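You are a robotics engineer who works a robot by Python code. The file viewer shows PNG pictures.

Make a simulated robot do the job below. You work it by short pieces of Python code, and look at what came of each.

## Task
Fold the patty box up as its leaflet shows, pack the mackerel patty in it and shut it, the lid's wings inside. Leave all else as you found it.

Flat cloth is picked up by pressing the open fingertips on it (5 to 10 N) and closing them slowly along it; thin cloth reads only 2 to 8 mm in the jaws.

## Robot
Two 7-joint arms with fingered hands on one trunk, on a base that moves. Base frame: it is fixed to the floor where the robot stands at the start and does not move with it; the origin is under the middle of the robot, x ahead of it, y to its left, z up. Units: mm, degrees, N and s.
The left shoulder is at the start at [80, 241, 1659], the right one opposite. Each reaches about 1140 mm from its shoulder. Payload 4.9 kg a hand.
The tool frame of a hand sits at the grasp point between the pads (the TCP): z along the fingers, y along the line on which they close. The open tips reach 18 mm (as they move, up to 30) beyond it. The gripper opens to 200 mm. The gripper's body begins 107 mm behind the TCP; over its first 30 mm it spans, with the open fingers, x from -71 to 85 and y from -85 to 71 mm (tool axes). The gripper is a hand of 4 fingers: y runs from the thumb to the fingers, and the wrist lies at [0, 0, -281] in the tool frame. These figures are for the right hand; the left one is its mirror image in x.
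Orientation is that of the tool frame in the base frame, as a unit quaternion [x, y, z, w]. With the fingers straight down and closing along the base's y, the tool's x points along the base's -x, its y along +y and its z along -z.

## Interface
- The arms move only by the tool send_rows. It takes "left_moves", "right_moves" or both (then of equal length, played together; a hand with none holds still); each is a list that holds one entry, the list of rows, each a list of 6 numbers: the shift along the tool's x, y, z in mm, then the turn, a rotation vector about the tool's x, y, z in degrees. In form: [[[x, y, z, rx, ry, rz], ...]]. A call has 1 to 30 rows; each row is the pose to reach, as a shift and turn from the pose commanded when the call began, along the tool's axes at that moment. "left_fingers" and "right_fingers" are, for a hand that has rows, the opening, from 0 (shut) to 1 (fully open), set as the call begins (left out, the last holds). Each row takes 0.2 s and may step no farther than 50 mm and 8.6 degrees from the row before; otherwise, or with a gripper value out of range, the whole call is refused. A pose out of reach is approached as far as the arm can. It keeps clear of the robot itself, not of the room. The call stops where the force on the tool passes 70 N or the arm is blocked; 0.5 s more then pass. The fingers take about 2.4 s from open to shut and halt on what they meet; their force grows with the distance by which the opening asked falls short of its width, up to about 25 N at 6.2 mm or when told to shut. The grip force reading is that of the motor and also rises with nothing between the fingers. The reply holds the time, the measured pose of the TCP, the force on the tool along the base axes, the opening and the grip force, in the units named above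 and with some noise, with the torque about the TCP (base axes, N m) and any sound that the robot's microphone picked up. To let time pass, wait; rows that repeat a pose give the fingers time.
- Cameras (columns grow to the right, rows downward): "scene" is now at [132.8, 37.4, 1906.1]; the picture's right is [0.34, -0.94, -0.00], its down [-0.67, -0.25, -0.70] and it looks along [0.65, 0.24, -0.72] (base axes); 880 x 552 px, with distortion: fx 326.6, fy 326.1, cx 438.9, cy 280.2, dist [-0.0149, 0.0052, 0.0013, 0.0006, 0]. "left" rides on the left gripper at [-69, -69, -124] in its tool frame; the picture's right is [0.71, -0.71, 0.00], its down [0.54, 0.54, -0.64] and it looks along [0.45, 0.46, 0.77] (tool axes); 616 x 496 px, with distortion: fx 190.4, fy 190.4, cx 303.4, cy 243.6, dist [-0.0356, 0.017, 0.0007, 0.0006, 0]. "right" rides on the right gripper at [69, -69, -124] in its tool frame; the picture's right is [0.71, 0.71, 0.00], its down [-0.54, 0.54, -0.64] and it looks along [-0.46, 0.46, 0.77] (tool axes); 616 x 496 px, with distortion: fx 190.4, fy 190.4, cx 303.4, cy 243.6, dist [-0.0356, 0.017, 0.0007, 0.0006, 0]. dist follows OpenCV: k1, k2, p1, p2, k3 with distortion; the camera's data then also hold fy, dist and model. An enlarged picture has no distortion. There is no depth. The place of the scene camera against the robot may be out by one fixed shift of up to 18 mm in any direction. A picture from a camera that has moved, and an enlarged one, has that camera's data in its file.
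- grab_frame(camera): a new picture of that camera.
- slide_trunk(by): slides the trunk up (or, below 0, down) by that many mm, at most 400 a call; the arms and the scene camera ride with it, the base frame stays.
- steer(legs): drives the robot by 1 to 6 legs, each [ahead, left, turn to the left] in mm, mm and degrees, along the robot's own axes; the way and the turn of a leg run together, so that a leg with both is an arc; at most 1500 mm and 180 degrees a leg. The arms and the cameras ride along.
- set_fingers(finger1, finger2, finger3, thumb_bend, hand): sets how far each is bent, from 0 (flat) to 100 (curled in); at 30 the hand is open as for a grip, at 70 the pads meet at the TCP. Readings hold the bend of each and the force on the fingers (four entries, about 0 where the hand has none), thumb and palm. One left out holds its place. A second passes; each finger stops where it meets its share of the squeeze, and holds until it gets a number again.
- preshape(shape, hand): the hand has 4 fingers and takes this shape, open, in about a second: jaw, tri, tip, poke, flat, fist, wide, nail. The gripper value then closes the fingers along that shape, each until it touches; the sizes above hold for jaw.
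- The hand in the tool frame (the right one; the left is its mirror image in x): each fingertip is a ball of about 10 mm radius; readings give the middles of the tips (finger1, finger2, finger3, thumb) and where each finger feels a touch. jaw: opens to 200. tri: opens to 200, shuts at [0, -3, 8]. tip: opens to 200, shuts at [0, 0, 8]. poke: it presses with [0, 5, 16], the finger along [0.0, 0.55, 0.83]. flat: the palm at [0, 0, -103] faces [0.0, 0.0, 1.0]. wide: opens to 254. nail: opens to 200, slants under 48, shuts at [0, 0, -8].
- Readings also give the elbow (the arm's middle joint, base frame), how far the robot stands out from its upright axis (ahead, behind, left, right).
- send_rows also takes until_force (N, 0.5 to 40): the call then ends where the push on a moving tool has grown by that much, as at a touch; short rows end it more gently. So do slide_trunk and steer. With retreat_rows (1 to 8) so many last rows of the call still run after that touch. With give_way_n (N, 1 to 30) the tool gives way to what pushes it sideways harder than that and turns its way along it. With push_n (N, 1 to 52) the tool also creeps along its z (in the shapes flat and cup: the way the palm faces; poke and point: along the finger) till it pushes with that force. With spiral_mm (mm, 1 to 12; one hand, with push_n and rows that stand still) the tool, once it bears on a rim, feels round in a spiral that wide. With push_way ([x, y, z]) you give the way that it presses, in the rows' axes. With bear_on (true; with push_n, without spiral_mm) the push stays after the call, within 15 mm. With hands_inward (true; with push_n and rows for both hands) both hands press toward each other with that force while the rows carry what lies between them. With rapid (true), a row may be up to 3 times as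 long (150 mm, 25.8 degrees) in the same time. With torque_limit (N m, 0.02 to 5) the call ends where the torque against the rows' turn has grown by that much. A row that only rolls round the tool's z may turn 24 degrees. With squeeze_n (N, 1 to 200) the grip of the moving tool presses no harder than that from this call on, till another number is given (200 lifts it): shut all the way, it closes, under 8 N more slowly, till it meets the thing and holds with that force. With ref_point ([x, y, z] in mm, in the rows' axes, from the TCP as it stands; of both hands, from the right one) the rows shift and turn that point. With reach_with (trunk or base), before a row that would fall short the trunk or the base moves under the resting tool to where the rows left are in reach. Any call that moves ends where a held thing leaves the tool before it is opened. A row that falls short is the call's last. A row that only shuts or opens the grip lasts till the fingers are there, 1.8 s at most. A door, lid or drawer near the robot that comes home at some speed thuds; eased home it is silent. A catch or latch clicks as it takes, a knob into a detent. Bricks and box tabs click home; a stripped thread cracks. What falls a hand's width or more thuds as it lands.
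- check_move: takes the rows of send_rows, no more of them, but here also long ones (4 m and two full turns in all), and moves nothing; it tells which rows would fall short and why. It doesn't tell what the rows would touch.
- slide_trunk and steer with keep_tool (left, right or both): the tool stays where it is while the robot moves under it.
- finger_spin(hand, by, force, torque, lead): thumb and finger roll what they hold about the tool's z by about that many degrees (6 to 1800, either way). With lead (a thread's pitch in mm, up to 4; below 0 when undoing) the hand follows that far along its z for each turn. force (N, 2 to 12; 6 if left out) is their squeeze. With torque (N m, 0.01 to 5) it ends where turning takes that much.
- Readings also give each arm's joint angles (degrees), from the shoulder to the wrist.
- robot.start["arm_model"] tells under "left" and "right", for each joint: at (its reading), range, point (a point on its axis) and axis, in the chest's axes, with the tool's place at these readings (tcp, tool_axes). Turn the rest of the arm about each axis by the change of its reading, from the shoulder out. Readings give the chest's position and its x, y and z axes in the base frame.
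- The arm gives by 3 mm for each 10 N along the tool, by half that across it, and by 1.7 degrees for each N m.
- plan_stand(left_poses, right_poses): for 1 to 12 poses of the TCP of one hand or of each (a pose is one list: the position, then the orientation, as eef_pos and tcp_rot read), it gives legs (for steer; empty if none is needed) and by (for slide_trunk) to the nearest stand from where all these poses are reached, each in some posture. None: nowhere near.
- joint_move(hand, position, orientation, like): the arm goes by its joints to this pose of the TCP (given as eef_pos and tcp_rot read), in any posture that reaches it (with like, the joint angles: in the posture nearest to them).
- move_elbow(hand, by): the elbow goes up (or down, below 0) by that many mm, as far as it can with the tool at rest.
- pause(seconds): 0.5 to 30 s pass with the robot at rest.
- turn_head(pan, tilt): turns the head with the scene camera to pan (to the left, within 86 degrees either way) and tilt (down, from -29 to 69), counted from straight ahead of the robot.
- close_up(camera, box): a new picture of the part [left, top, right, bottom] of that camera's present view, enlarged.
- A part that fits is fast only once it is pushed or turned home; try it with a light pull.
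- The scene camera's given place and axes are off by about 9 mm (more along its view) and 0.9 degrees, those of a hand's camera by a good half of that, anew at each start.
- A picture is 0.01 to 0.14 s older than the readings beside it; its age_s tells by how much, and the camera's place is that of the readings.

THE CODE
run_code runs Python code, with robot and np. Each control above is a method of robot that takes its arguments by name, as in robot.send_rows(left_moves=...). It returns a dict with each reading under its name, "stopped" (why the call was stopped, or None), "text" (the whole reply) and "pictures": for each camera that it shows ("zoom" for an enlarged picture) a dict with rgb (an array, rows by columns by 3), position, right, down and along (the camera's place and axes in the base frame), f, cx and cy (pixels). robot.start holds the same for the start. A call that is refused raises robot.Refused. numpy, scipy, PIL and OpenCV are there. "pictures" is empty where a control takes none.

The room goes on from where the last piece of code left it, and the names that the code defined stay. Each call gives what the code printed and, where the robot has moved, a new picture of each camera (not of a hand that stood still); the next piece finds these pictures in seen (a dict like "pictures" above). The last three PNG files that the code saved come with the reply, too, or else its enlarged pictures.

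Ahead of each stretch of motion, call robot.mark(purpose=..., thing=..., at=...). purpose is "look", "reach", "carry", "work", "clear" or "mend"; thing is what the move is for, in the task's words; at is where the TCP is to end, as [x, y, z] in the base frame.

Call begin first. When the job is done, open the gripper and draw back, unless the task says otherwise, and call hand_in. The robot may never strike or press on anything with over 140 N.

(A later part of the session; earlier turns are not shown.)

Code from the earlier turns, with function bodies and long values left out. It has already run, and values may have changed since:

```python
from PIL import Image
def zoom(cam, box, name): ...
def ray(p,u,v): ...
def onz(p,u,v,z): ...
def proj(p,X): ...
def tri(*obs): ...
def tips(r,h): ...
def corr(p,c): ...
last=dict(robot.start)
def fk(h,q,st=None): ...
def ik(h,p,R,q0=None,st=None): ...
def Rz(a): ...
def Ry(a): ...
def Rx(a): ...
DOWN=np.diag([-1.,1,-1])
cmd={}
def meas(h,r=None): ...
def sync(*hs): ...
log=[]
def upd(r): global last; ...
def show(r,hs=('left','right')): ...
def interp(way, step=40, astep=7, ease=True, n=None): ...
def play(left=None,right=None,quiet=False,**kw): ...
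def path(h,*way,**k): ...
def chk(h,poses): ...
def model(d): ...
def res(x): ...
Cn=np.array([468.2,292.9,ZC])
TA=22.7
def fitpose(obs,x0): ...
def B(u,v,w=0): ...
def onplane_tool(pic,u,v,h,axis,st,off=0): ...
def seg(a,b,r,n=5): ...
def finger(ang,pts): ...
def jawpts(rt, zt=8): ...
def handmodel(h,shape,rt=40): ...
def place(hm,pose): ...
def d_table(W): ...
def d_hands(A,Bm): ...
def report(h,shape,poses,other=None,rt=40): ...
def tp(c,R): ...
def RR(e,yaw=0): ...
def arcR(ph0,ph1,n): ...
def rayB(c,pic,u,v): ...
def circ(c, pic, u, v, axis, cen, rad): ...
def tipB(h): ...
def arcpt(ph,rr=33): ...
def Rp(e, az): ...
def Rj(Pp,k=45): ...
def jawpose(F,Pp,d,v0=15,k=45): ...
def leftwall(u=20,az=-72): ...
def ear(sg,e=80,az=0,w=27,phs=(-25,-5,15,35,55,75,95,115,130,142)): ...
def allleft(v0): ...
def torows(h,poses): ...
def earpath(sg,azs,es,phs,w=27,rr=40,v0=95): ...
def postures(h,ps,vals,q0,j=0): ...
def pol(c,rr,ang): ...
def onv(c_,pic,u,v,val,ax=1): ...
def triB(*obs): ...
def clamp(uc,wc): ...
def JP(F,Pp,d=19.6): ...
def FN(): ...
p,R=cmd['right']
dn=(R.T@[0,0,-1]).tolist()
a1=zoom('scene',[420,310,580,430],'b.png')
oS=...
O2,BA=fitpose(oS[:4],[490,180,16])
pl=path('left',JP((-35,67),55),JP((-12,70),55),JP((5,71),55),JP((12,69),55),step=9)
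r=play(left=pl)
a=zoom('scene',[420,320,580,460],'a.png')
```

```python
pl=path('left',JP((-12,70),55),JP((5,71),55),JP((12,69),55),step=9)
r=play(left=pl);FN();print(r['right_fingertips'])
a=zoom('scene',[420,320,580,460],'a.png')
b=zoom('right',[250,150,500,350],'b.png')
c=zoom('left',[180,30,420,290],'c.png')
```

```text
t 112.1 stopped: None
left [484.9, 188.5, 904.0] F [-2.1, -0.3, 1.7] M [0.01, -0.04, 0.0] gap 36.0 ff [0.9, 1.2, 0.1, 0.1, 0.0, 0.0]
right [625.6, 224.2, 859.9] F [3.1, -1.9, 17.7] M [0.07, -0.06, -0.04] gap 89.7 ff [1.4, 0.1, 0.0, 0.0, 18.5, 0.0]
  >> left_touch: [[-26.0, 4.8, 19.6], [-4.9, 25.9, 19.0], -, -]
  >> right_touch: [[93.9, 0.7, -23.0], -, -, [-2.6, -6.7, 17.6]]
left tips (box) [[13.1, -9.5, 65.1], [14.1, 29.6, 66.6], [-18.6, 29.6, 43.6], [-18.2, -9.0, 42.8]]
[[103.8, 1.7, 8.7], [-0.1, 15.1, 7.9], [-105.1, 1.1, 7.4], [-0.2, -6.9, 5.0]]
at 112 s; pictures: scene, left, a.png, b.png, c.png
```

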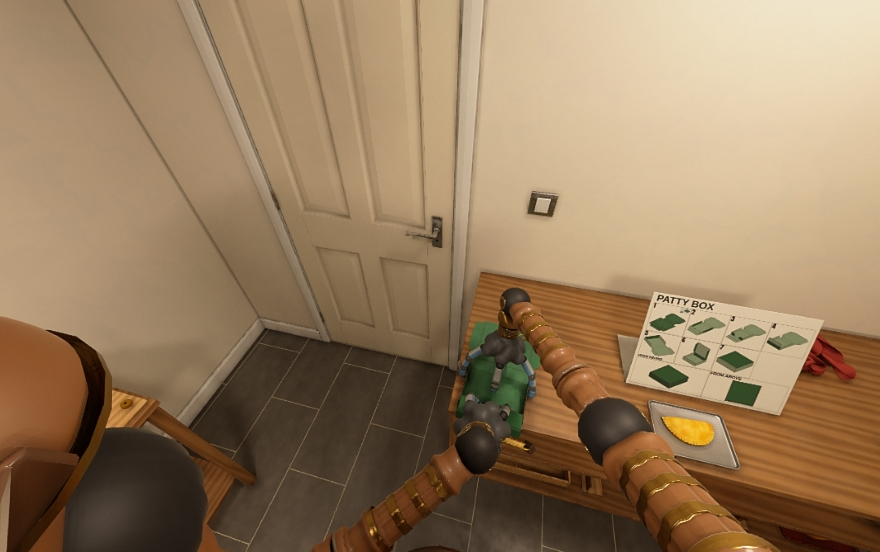

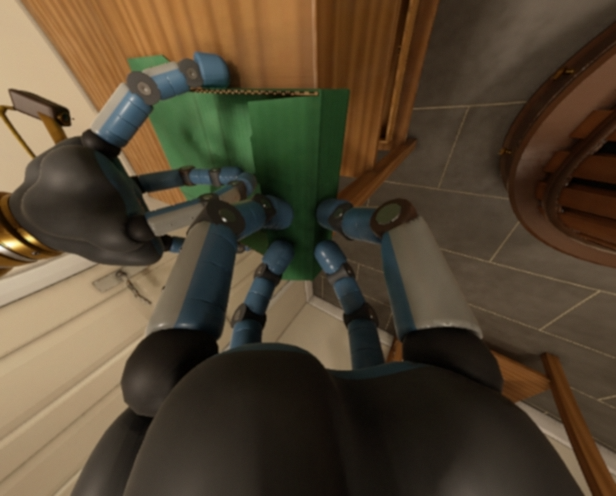

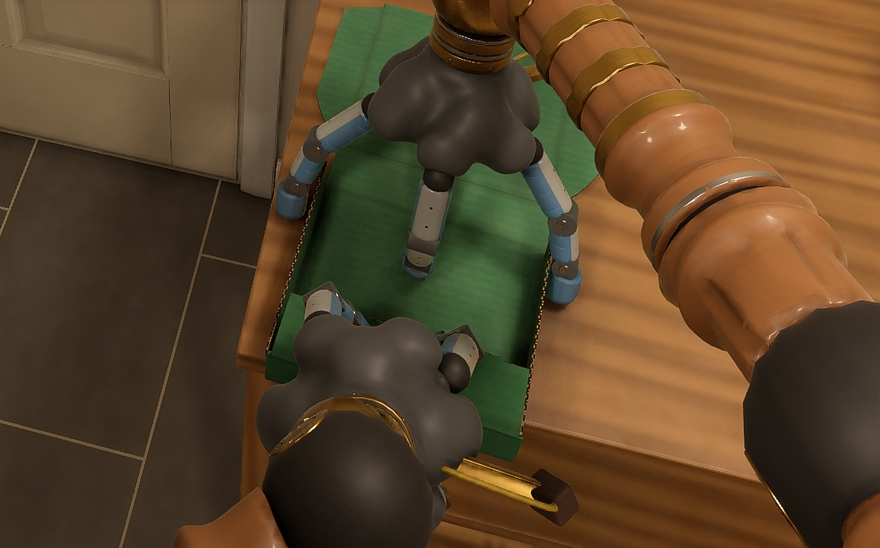

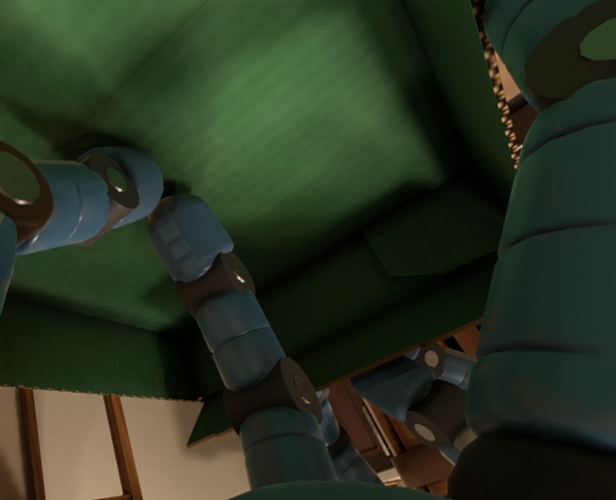

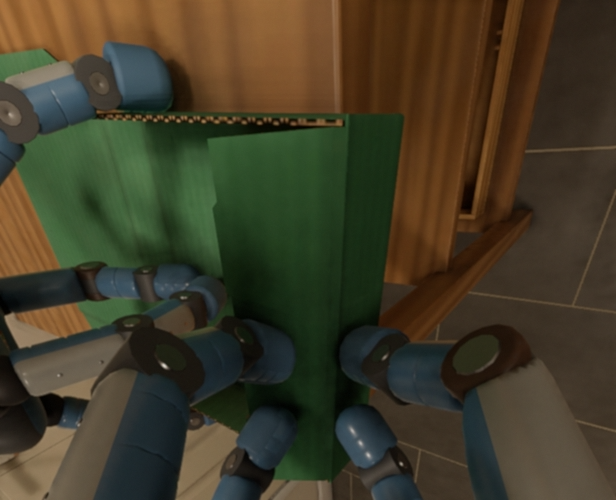

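```python
print(onv('S',a,516,459,-1.8,2),circ('S',a,521,435,1,(0,-1),44)[0])
def JN(N,Pp,d=19.4):
    f_=np.array([np.sin(np.radians(Pp)),np.cos(np.radians(Pp))]);return JP(np.array(N)+2*d*f_,Pp,d)
pl=path('left',JN((-14,42),56),JN((-13.5,35),62),JN((-13.5,30),74),JN((-13.5,25),86),JN((-13.5,22),91),step=6,astep=5)
WC=place(handmodel('right','jaw',[104,15,104,8]),meas('right'));report('left','jaw',pl,WC,28)
t=robot.check_move(left_moves=[torows('left',pl)])['text'];print(t)
if 'short' not in t:
    r=play(left=pl);FN();print(r['right_fingertips'])
    a=zoom('scene',[420,320,580,460],'a.png')
    b=zoom('right',[250,150,500,350],'b.png')
    c=zoom('left',[180,30,420,290],'c.png')
```

```text
[  2.2 -93.2  -1.8] ([0.4, -89.2, 43.0], 89.5)
left 10 rows; table (np.float64(11.6), 'f1', 9) other hand (np.float64(32.0), 'palm', 'f2', 9)
every row is in reach
left fingertips at the last pose, as now bent (base frame): [[525.0, 180.0, 863.0], [514.0, 216.0, 863.0], [476.0, 204.0, 863.0], [487.0, 167.0, 863.0]]
t 114.7 stopped: None
left [499.1, 192.3, 871.2] F [1.2, 0.0, 1.1] M [0.01, -0.02, -0.02] gap 35.1 ff [0.8, 1.1, 0.1, 0.0, 0.0, 0.0]
right [622.8, 223.7, 860.4] F [-1.1, -0.5, 17.6] M [0.11, -0.02, -0.02] gap 89.7 ff [1.7, 0.1, 0.0, 0.0, 17.3, 0.1]
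  >> left_touch: [[-27.6, -5.9, 20.7], [5.0, 25.5, 19.4], -, -]
  >> right_touch: [[93.6, -1.0, -23.0], -, -, [-2.6, -9.0, 16.9]]
left tips (box) [[27.4, -10.6, 18.8], [28.0, 28.9, 19.8], [-12.8, 29.3, 19.8], [-12.1, -9.7, 19.8]]
[[104.1, -0.6, 8.6], [-0.1, 15.1, 7.9], [-103.1, 1.1, 9.1], [0.4, -9.5, 5.3]]
at 115 s; pictures: scene, left, a.png, b.png, c.png
```

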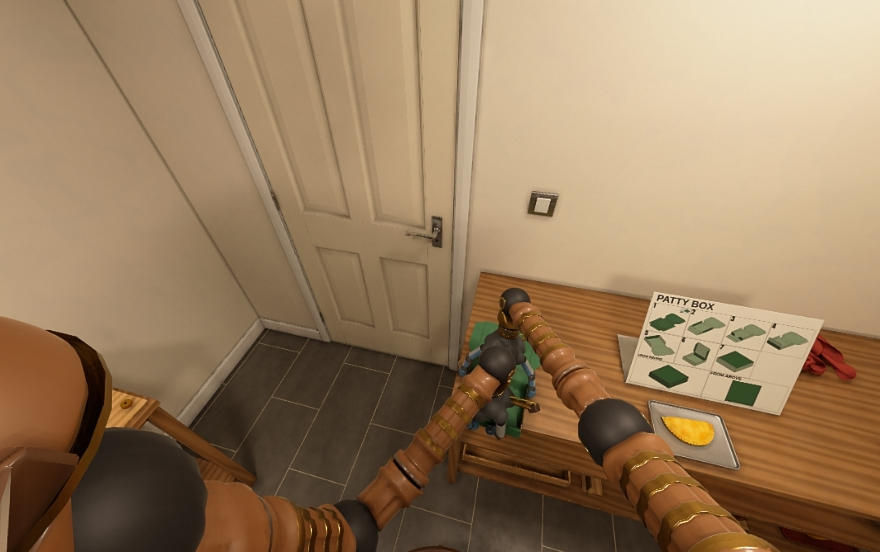

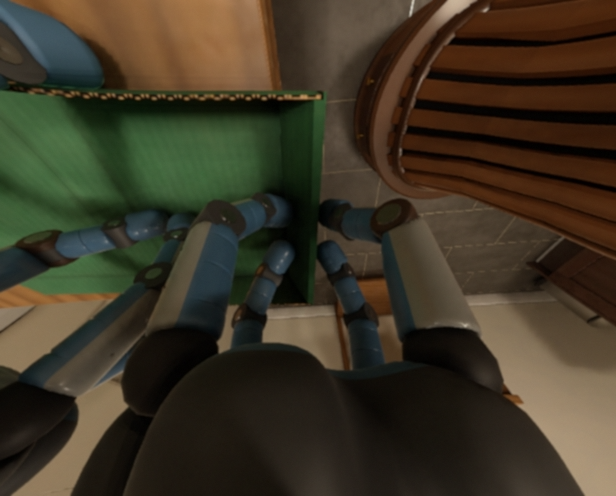

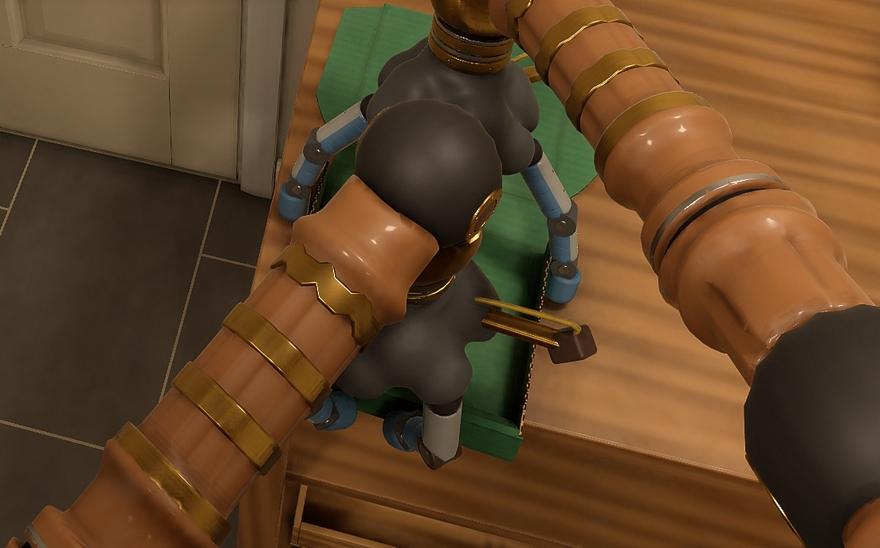

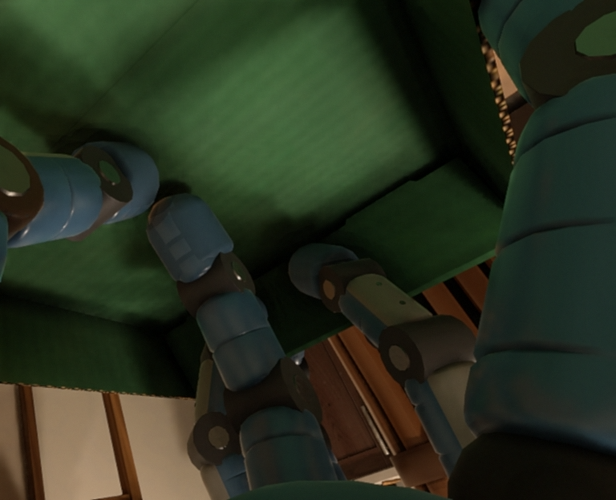

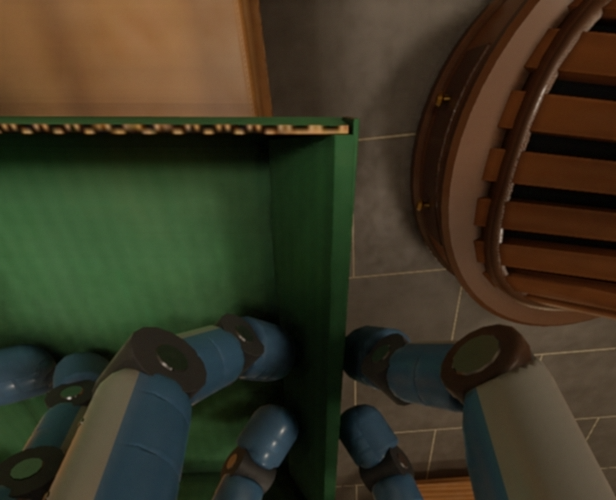

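```python
def JC(uc,wc,Pp=90): return jawpose((uc,wc),Pp,0,8,-45)
r=play(left=path('left',JC(2,17.5),step=2.5,ease=False));FN()
r=play(left=[cmd['left']]*5,left_fingers=0.05);FN();print(r['text'][-500:])
b=zoom('right',[250,150,500,350],'b.png')
c=zoom('left',[220,60,400,260],'c.png')
```

```text
t 115.8 stopped: None
left [495.5, 190.0, 868.6] F [1.1, 0.6, 0.5] M [0.04, -0.05, 0.01] gap 35.3 ff [1.1, 1.1, 0.0, 0.0, 0.1, 0.0]
right [622.7, 223.7, 860.5] F [-0.5, -0.1, 18.0] M [0.07, -0.04, -0.02] gap 89.7 ff [1.8, 0.0, 0.1, 0.0, 17.7, 0.0]
  >> left_touch: [[-24.5, -4.4, 18.8], [6.4, 25.7, 17.8], -, -]
  >> right_touch: [[93.1, -0.8, -23.2], -, -, [-1.9, -8.9, 16.8]]
left tips (box) [[22.9, -10.6, 17.6], [22.8, 28.7, 16.7], [-16.8, 28.2, 17.0], [-16.0, -10.8, 16.8]]
t 117.7 stopped: None
left [494.4, 188.5, 864.7] F [-4.2, -2.6, 0.0] M [-0.03, 0.05, -0.01] gap 23.4 ff [7.0, 7.0, 8.0, 0.1, 9.0, 0.0]
right [622.9, 223.7, 860.7] F [-0.7, -0.3, 17.5] M [0.1, -0.04, -0.01] gap 89.7 ff [1.7, 0.0, 0.1, 0.1, 18.0, 0.0]
  >> left_touch: [[-7.5, -4.0, 4.6], [3.5, 7.7, 3.8], [9.3, 2.5, 4.3], [-4.7, -10.8, 4.1]]
  >> right_touch: [[93.8, -1.5, -22.5], -, -, [-1.8, -9.0, 16.9]]
left tips (box) [[10.9, -1.9, 17.5], [11.7, 16.3, 18.1], [-9.6, 15.7, 17.6], [-9.4, -3.8, 16.8]]
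uch: [[93.8, -1.5, -22.5], -, -, [-1.8, -9.0, 16.9]]
right_joint angles: [-7.8, 45.5, -43.2, 39.6, 40.2, -94.5, -147.4]
right_elbow: [445.5, -41.7, 1247.1]
left joints allow a turn about the tool's z of: [240.0, -100.0]
trunk travel left (down, up): [-558.0, 282.0]
robot x, y, heading: [-0.3, 0.8, 16.6]
stands out: [819.0, 300.0, 347.0, 329.0]
chest position: [3.8, 0.5, 1540.1]
chest axes: [[0.9587, 0.2844, -0.0025], [-0.2844, 0.9587, -0.0001], [0.0023, 0.0008, 1.0]]
head pan, tilt: [20.1, 45.6]
at 118 s; pictures: scene, left, b.png, c.png
```

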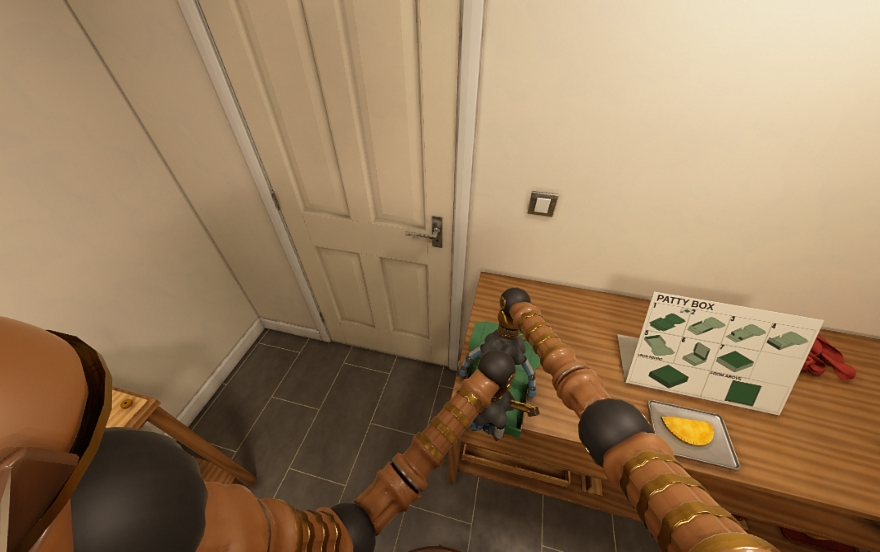

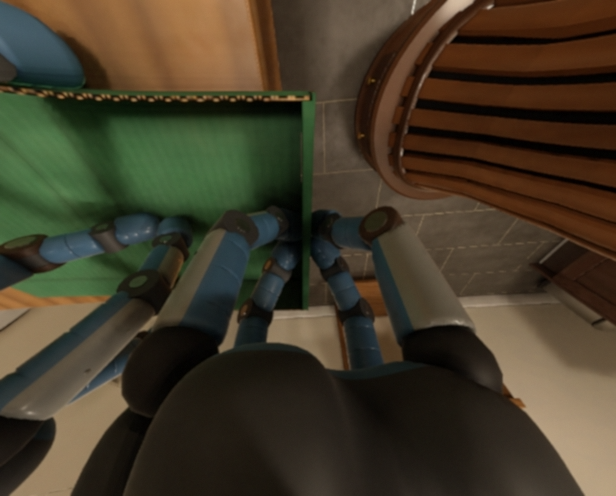

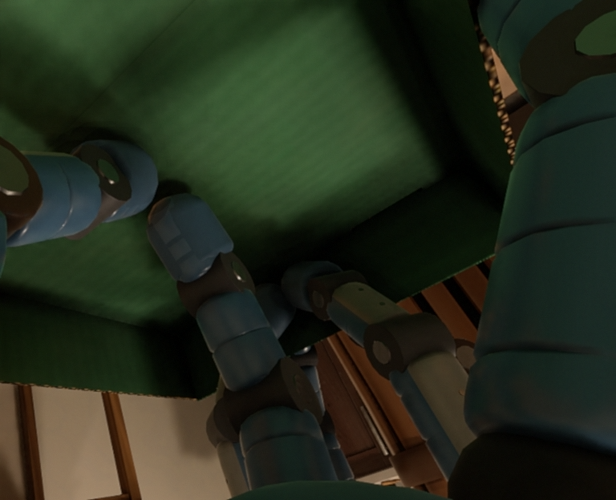

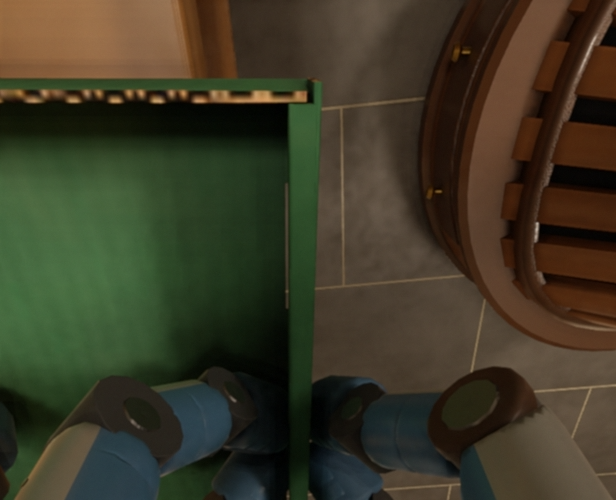

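```python
for t in log[-3:]: print([l for l in t.split('\n') if not l.split(':')[0].startswith(('left_','right_','chest','head','stands','robot','trunk','time'))])
print([k for k in last.keys()])
b=zoom('right',[370,200,460,270],'b.png')
im=b['rgb'].astype(float);Image.fromarray(np.clip((im/255)**0.5*255*1.3,0,255).astype('uint8')).save('b.png')
c=zoom('left',[265,80,345,190],'c.png')
a=zoom('scene',[500,415,535,445],'a.png')
```

```text
["left joints allow a turn about the tool's z of: [240.0, -100.0]"]
["left joints allow a turn about the tool's z of: [240.0, -100.0]"]
["left joints allow a turn about the tool's z of: [240.0, -100.0]"]
['stopped', 'text', 'time', 'left_eef_pos', 'left_tcp_rot', 'left_ft_force', 'left_moment', 'left_finger_gap', 'left_gripper_force', 'left_shape', 'left_bend', 'left_finger forces', 'left_fingertips', 'left_joint angles', 'left_elbow', 'right_eef_pos', 'right_tcp_rot', 'right_ft_force', 'right_moment', 'right_finger_gap', 'right_gripper_force', 'right_shape', 'right_bend', 'right_finger forces', 'right_fingertips', 'right_joint angles', 'right_elbow', 'trunk travel left (down, up)', 'robot x, y, heading', 'stands out', 'chest position', 'chest axes', 'head pan, tilt', 'pictures', 'arm_model', "left joints allow a turn about the tool's z of", 'left_touch', 'stopped in row 14 (left hand)', 'left_still pressing with', "right joints allow a turn about the tool's z of", 'right_touch', 'left_mean force', 'right_mean force', 'right_still pressing with', 'left hand out of reach, approached as far as the arm can', 'stopped in row 3 (right hand)', 'stopped in row 5 (right hand)']
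at 118 s; pictures: b.png, c.png, a.png
```

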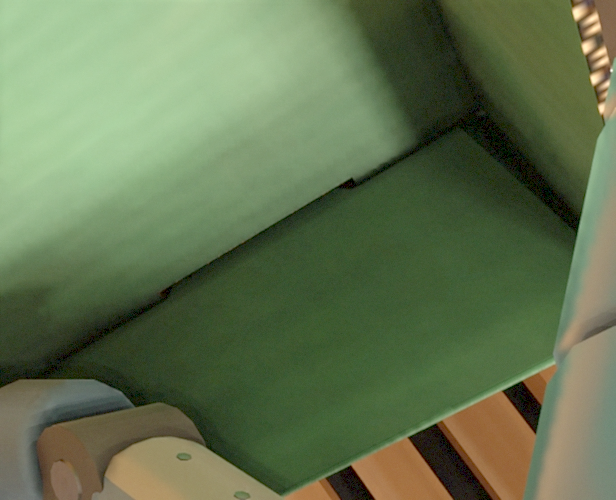

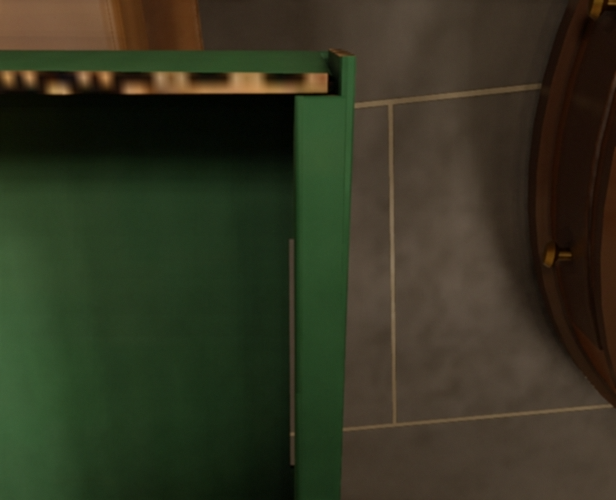

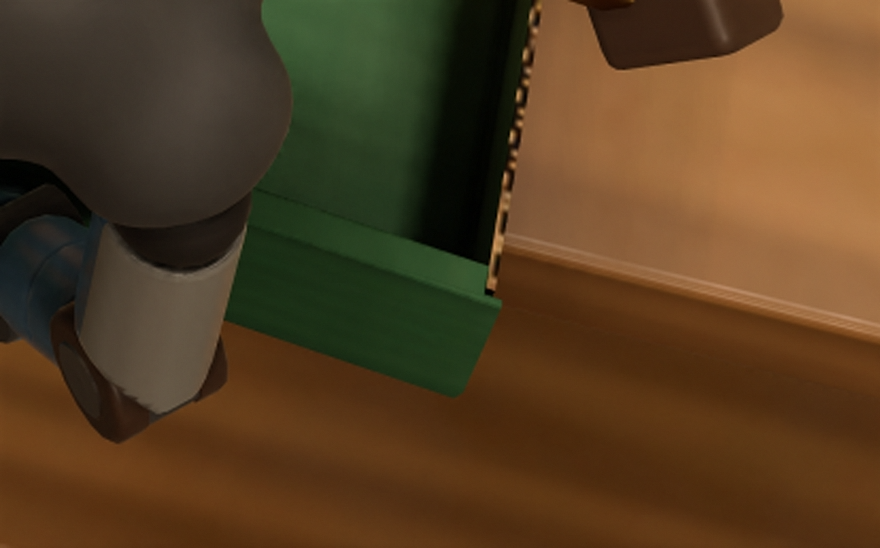

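```python
def extra(r): print([l for l in r['text'].split('\n') if not l.split(':')[0].startswith(('left_','right_','chest','head','stands','robot','trunk','time','left joints','right joints'))])
p,R=cmd['left']
robot.mark(purpose='work',thing='tabs of the patty box',at=list(p+[0,0,-6]))
r=play(left=[(p+[0,0,-z],R) for z in (2,4,6,7,7)],left_fingers=0.0);FN();extra(r)
b=zoom('right',[370,200,460,270],'b.png')
im=b['rgb'].astype(float);Image.fromarray(np.clip((im/255)**0.5*255*1.3,0,255).astype('uint8')).save('b.png')
c=zoom('left',[265,80,345,190],'c.png')
```

```text
t 119.2 stopped: None
left [493.7, 190.0, 863.5] F [-8.9, -2.7, 14.2] M [-0.1, 0.09, -0.1] gap 22.4 ff [16.7, 16.4, 17.2, 0.0, 23.6, 0.1]
right [624.0, 223.0, 861.8] F [2.4, -1.2, 17.8] M [0.11, -0.04, 0.0] gap 89.7 ff [1.5, 0.1, 0.0, 0.0, 18.4, 0.0]
  >> left_touch: [[-7.7, -1.3, 3.3], [2.0, 6.8, 3.0], [7.2, 1.1, 4.2], [-4.1, -9.6, 4.8]]
  >> right_touch: [[94.2, -1.2, -23.0], -, -, [-1.2, -10.9, 17.4]]
left tips (box) [[9.5, 0.8, 16.8], [11.0, 17.0, 17.0], [-9.2, 15.7, 16.8], [-9.1, -0.9, 15.0]]
[]
at 119 s; pictures: scene, b.png, c.png
```

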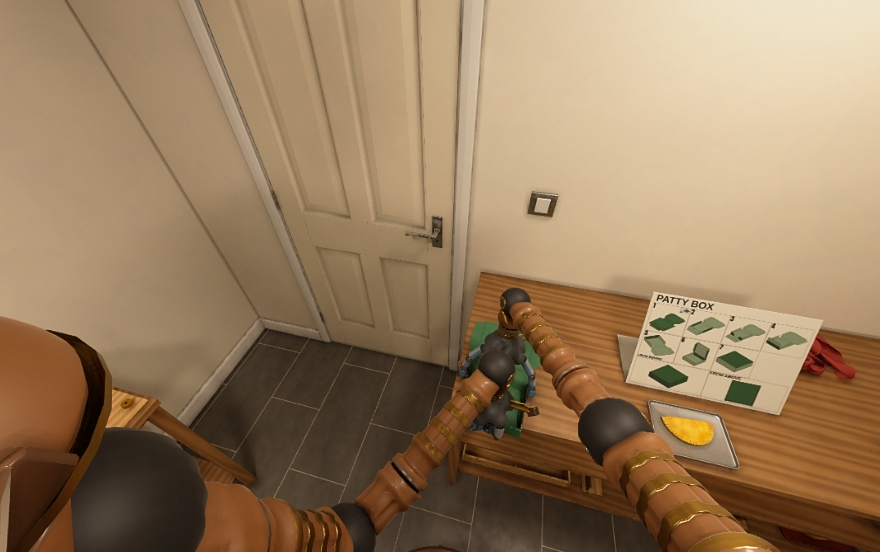

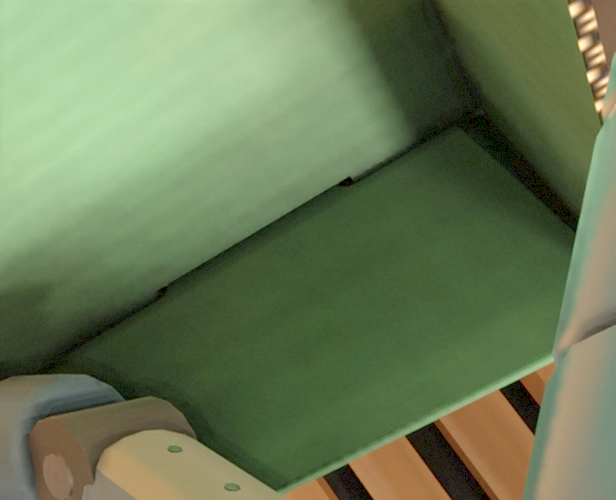

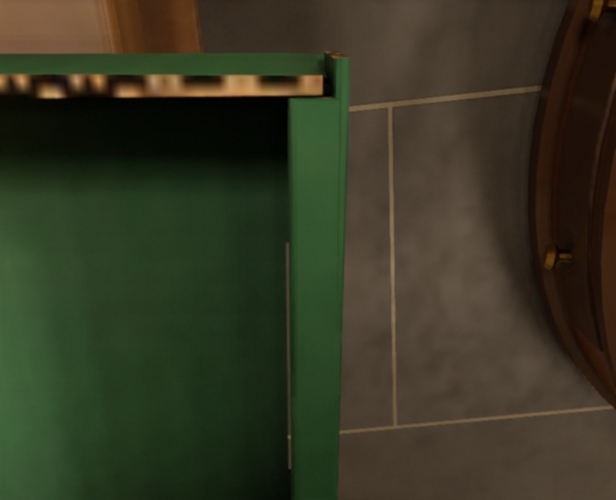

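```python
r=play(left=[JC(1,17)]*4,left_fingers=0.16);FN();extra(r)
b=zoom('right',[370,200,460,270],'b.png')
im=b['rgb'].astype(float);Image.fromarray(np.clip((im/255)**0.5*255*1.3,0,255).astype('uint8')).save('b.png')
c=zoom('left',[220,60,400,260],'c.png')
```

```text
t 120.3 stopped: None
left [493.7, 189.8, 866.8] F [-2.0, -0.2, -0.6] M [0.01, 0.01, 0.02] gap 31.8 ff [0.0, 0.0, 0.5, 0.0, 1.1, 0.0]
right [624.4, 223.1, 861.5] F [-0.5, -0.3, 19.1] M [0.11, 0.01, -0.02] gap 89.7 ff [1.7, 0.0, 0.0, 0.1, 18.5, 0.0]
  >> left_touch: [-, -, [10.8, 3.5, 3.6], [-5.9, -13.9, 4.6]]
  >> right_touch: [[93.0, -0.5, -22.8], -, -, [-2.4, -10.3, 17.6]]
left tips (box) [[13.5, -2.9, 20.5], [14.2, 18.9, 19.8], [-13.0, 18.7, 19.4], [-13.4, -4.4, 18.7]]
[]
at 120 s; pictures: scene, left, b.png, c.png
```

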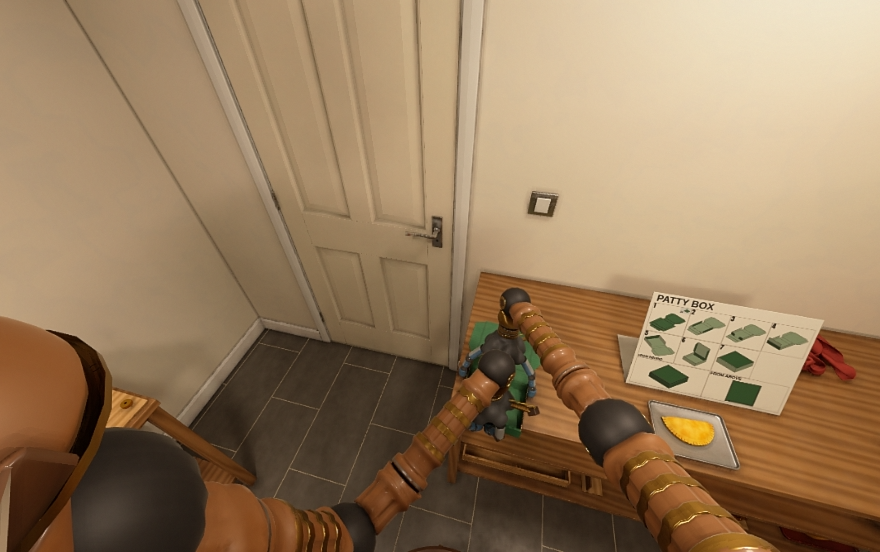

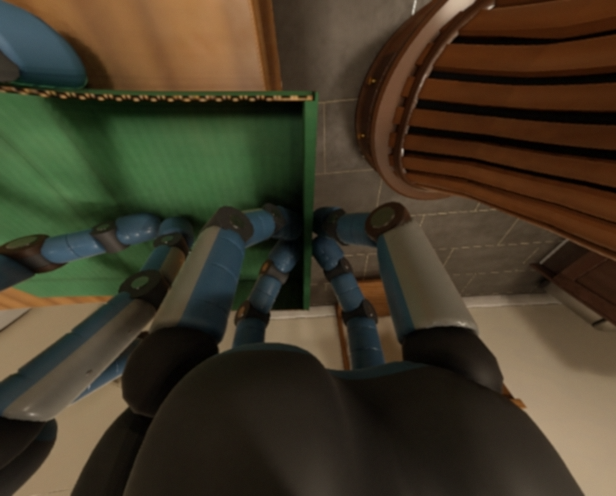

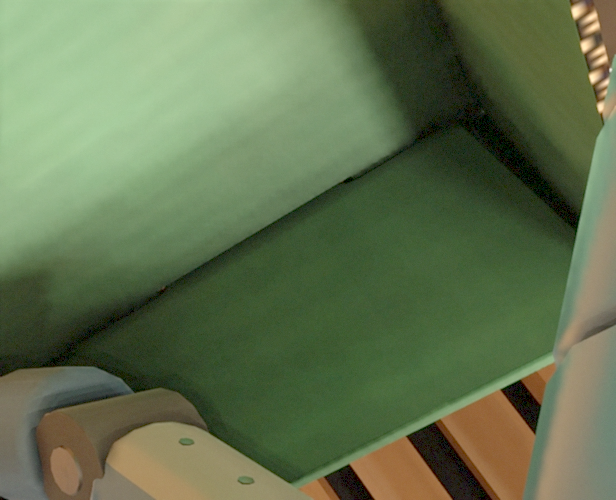

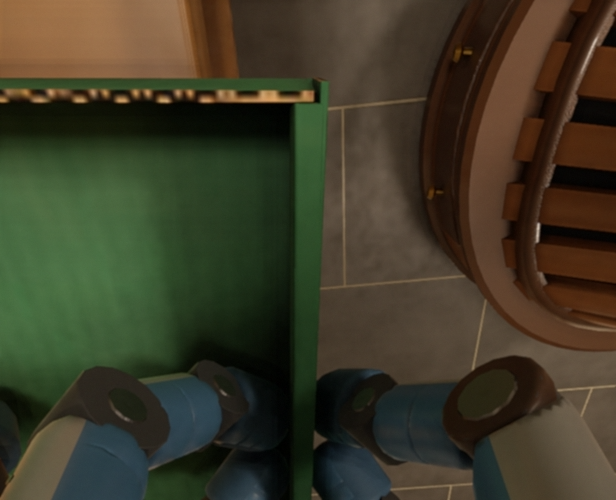

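```python
r=play(left=path('left',JC(0.5,30),JC(0.5,64),step=14),left_fingers=0.2,quiet=True);extra(r)
c0=zoom('left',[200,40,420,300],'a.png')
b=zoom('right',[250,150,500,350],'b.png')
r=play(left=path('left',JC(10.5,62),JC(10.5,58),step=3.5,ease=False),left_fingers=0.0);FN();extra(r)
c=zoom('left',[200,40,420,300],'c.png')
```

```text
[]
t 123.8 stopped: None
left [501.8, 192.2, 907.0] F [-0.9, -0.8, 0.2] M [0.05, 0.0, -0.05] gap 0.0 ff [0.0, 0.1, 0.1, 0.1, 0.0, 0.0]
right [624.3, 223.1, 861.5] F [-1.1, -1.2, 18.5] M [0.07, -0.06, 0.02] gap 89.7 ff [1.7, 0.0, 0.1, 0.0, 18.9, 0.1]
  >> right_touch: [[95.1, -0.8, -22.8], -, -, [-1.9, -9.8, 16.7]]
left tips (box) [[15.7, 2.5, 54.5], [15.5, 15.1, 55.1], [2.9, 14.4, 54.8], [3.3, 1.8, 54.4]]
[]
at 124 s; pictures: scene, left, a.png, b.png, c.png
```

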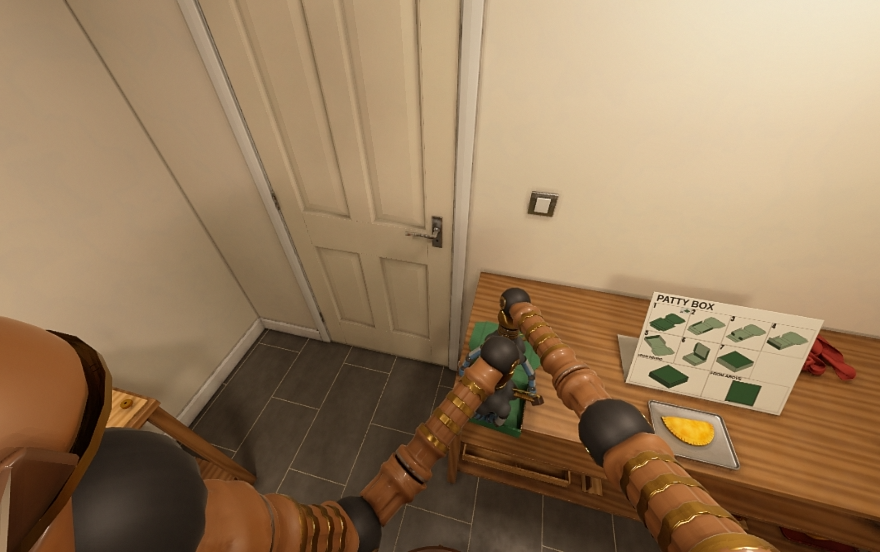

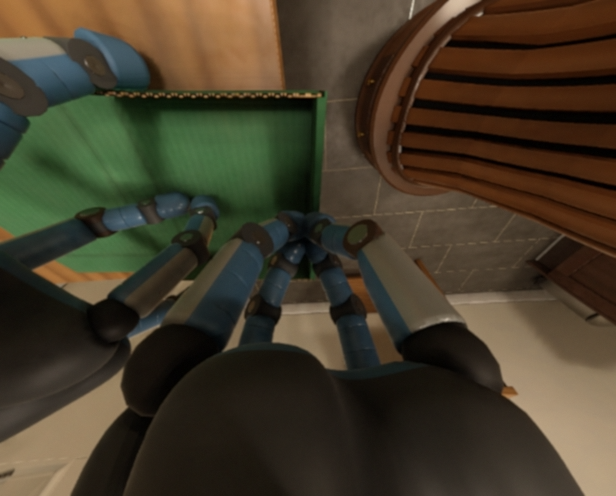

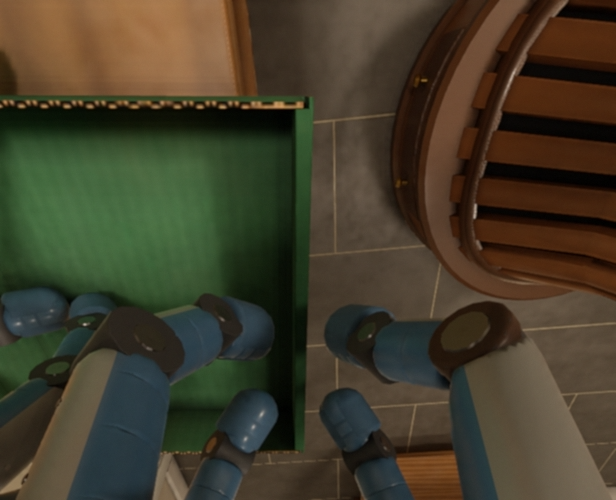

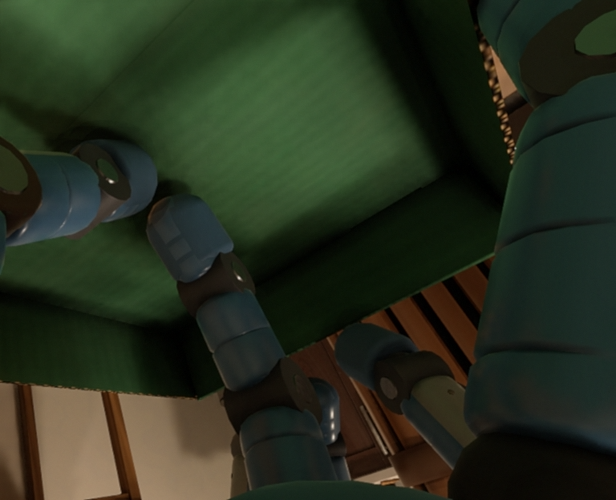

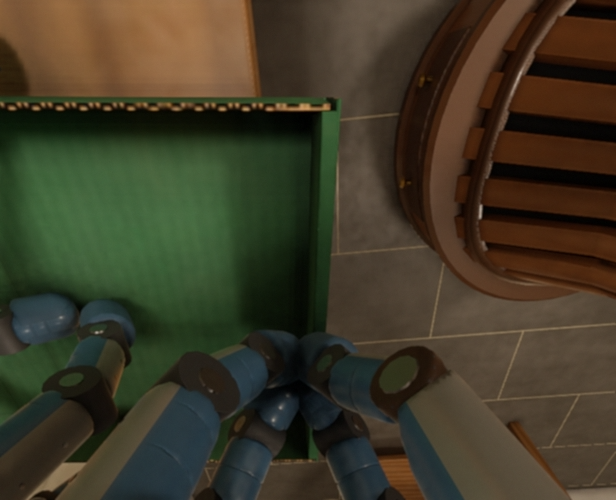

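```python
p,R=cmd['left']
r=play(left=[(p+[0,0,-z],R) for z in np.arange(1.5,14,1.5)],until_force=20);FN();extra(r)
b=zoom('right',[370,200,460,270],'b.png')
im=b['rgb'].astype(float);Image.fromarray(np.clip((im/255)**0.5*255*1.3,0,255).astype('uint8')).save('b.png')
c=zoom('left',[270,75,350,175],'c.png')
```

```text
t 126.2 stopped: stopped in row 9 (left hand): the force on the tool changed by as much as was asked; the commanded pose now lies on the row's line, as far along as the tool got
left [506.1, 194.3, 902.6] F [1.2, -0.2, -1.0] M [0.03, -0.01, 0.01] gap 0.0 ff [0.1, 0.0, 0.0, 0.1, 0.0, 0.0]
right [624.4, 223.2, 861.3] F [-1.1, -0.8, 18.0] M [0.09, 0.01, -0.01] gap 89.7 ff [1.8, 0.0, 0.0, 0.0, 17.7, 0.0]
  >> right_touch: [[93.2, -1.4, -22.7], -, -, [-2.0, -9.6, 16.3]]
  >> heard: click, click
left tips (box) [[20.5, 3.2, 50.1], [21.2, 16.8, 49.6], [7.6, 15.1, 50.4], [7.8, 3.7, 51.8]]
['heard: click, click', "stopped in row 9 (left hand): the force on the tool changed by as much as was asked; the commanded pose now lies on the row's line, as far along as the tool got"]
at 126 s; pictures: scene, left, b.png, c.png
```

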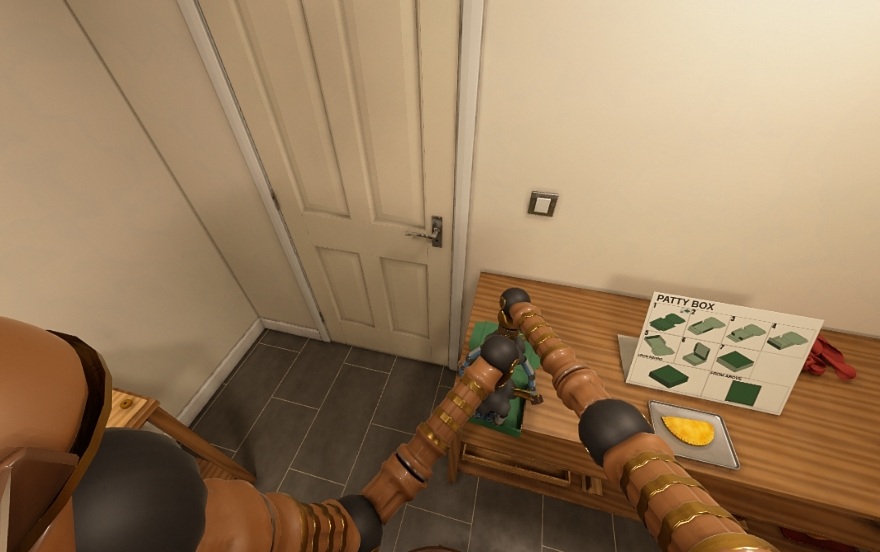

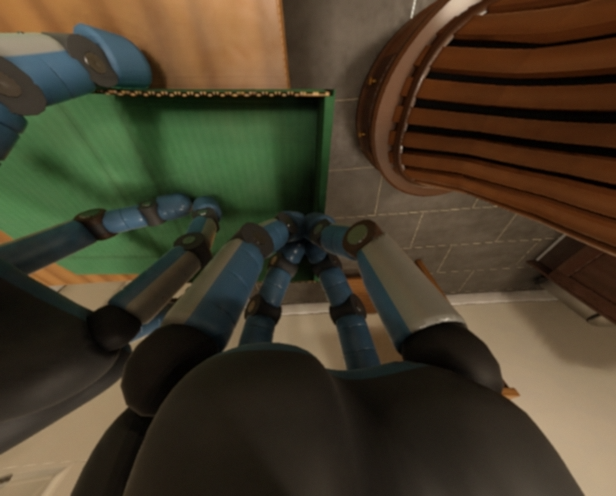

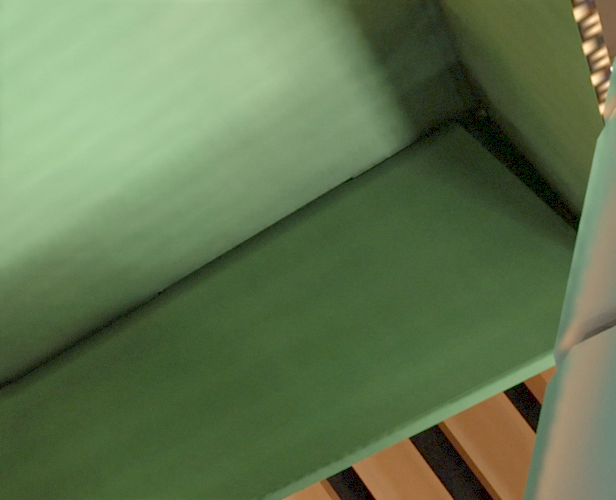

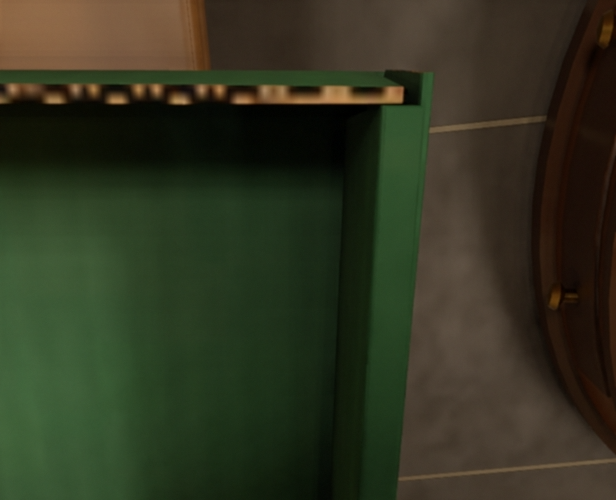

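```python
sync()
def T(t,s_,w=0): return Cn+Rz(TA)@np.array([t,s_,w],float)
def RpT(e,az): return Rz(TA+az-90)@Rx(90-e)@DOWN
def cpose(c,R): return (np.array(c,float)-R@[0,0,8],R)
Rg=Rp(70,0)@Rz(-45)
pL,RL_=cmd['left']
pl=path('left',(pL+[0,0,25],RL_),cpose(B(-15,90,105),Rp(85,10)),cpose(B(30,230,110),Rp(72,-45)),cpose(T(130,150,95),RpT(60,-90)),step=32,astep=8.3)
pR,RR_=cmd['right']
pr=[cmd['right']]*2+path('right',(pR+[0,0,45],RR_),cpose(B(130,5,100),Rp(82,165)),cpose(B(95,40,100),Rp(90,105)),cpose(B(58,92,78),Rg),step=22,astep=8.3)
n=max(len(pl),len(pr));pl+=[pl[-1]]*(n-len(pl));pr+=[pr[-1]]*(n-len(pr))
hjl=handmodel('left','jaw',10)
for i,(x,y) in enumerate(zip(pl,pr)):
    rt=max(30,104-max(0,i-5)*8)
    if i%2==0: print(i,d_hands(place(hjl,x),place(handmodel('right','jaw',[rt,30,rt,30]),y)),end=' ')
print(n)
print(robot.check_move(left_moves=[torows('left',pl)])['text']);print(robot.check_move(right_moves=[torows('right',pr)])['text'])
# carry
O3=T(135,-325);BA3=TA+90
def carry(fr):
    ang=BA+(BA3-BA)*fr;g0=B(60,92,24);g1=O3+Rz(BA3)@[60,92,24];return cpose(g0+(g1-g0)*fr,Rz(ang-BA)@Rg)
q=np.array(last['right_joint angles'])
for x in pr[::4]+[carry(fr) for fr in (0,.25,.5,.75,1)]:
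    q,e=ik('right',*x,q);print(q.round(),(Rz(-16.6)@fk('right',q)[2][3]).round(),round(e))
```

```text
0 (np.float64(26.9), 'f1', 'f2') 2 (np.float64(46.0), 'f1', 'f2') 4 (np.float64(68.2), 'f1', 'f2') 6 (np.float64(69.2), 'palm', 'palm') 8 (np.float64(81.1), 'f2', 'f2') 10 (np.float64(89.7), 'f2', 'f2') 12 (np.float64(98.6), 'f2', 'f2') 14 (np.float64(100.5), 'f2', 'f2') 16 (np.float64(113.0), 'f2', 'f2') 18 (np.float64(110.7), 'f2', 'f2') 20 (np.float64(104.6), 'f2', 'f2') 22 (np.float64(102.4), 'f2', 'f2') 23
every row is in reach
left fingertips at the last pose, as now bent (base frame): [[519.0, 476.0, 938.0], [531.0, 472.0, 943.0], [536.0, 483.0, 938.0], [525.0, 488.0, 935.0]]
right hand would fall short: row 15, 16, 17, 18, 19, 20, 21, 22, 23 (row 15: the arm would meet the other arm; short by 4.0 mm and 3.0 degrees; the last pose is in reach with the trunk moved by -300.0 mm; with reach_with the robot looks for a place from which the rows are in reach)
right fingertips at the last pose, as now bent (base frame): [[431.0, 334.0, 888.0], [526.0, 298.0, 917.0], [607.0, 238.0, 939.0], [515.0, 276.0, 913.0]]
[  -9.   47.  -43.   37.   41.  -94. -148.] [ 416. -163. 1254.] 0
[  -4.   43.  -43.   53.   39. -102. -141.] [ 406. -193. 1235.] 0
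[  -0.   33.  -40.   76.   26. -105. -109.] [ 349. -214. 1182.] 0
[  -5.   28.  -35.   82.   18. -105.  -77.] [ 319. -198. 1163.] 0
[  -9.   22.  -32.   89.   10. -101.  -46.] [ 274. -190. 1138.] 0
[-14.  16. -31.  94.  -2. -94. -13.] [ 224. -184. 1119.] 0
[-17.  13. -31.  88.  -8. -85.   1.] [ 206. -182. 1113.] 0
[ -8.   6. -27.  96.  -1. -81. -35.] [ 161. -212. 1099.] 0
[ -0.   4. -22.  98.  10. -84. -70.] [ 148. -226. 1096.] 0
[   6.    6.  -19.   95.   19.  -91. -103.] [ 166. -238. 1099.] 0
[  12.   11.  -18.   90.   24.  -99. -131.] [ 203. -255. 1108.] 0
at 126 s; pictures: scene
```

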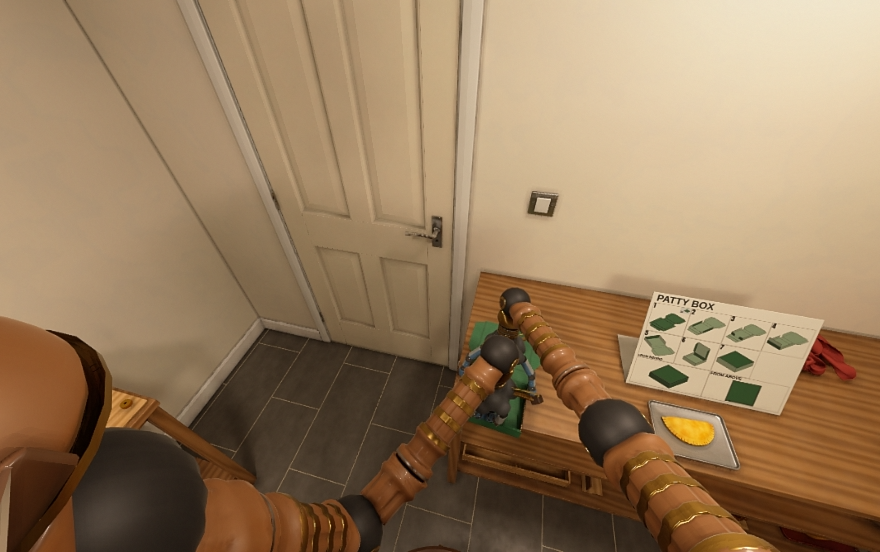

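```python
t=robot.check_move(left_moves=[torows('left',pl)],right_moves=[torows('right',pr)])['text'];print(t)
if 'short' not in t:
    robot.mark(purpose='clear',thing='patty box',at=list(pr[5][0]))
    r=play(left=pl[:6],right=pr[:6]);print(tipB('right'),r['right_fingertips'])
    if not r['stopped']:
        robot.mark(purpose='reach',thing='side wall of the patty box',at=list(pr[-1][0]))
        r=play(left=pl[6:],right=pr[6:],right_fingers=0.17);print(r['right_fingertips'],r['right_shape'])
    a=zoom('scene',[420,320,580,460],'a.png')
    b=zoom('right',[150,50,500,350],'b.png')
```

```text
every row is in reach
left fingertips at the last pose, as now bent (base frame): [[519.0, 476.0, 938.0], [531.0, 472.0, 943.0], [536.0, 483.0, 938.0], [525.0, 488.0, 935.0]]
right fingertips at the last pose, as now bent (base frame): [[431.0, 334.0, 888.0], [526.0, 298.0, 917.0], [607.0, 238.0, 939.0], [515.0, 276.0, 913.0]]
t 127.7 stopped: stopped in row 6 (right hand): the held thing left the tool; the commanded pose is now the measured one
left [468.0, 243.2, 949.0] F [-0.7, -0.1, -0.1] M [-0.02, 0.02, 0.01] gap 0.0 ff [0.1, 0.0, 0.0, 0.0, 0.0, 0.1]
right [623.5, 223.1, 891.3] F [0.2, 0.1, -0.9] M [-0.01, 0.0, 0.01] gap 90.7 ff [0.0, 0.1, 0.0, 0.0, 0.0, 0.0]
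[146.1   0.5  35.2] [[105.0, -0.4, 8.2], [-0.1, 15.1, 7.9], [-102.1, -0.8, 8.0], [0.2, -14.8, 8.5]]
at 128 s; pictures: scene, right, left, a.png, b.png
```

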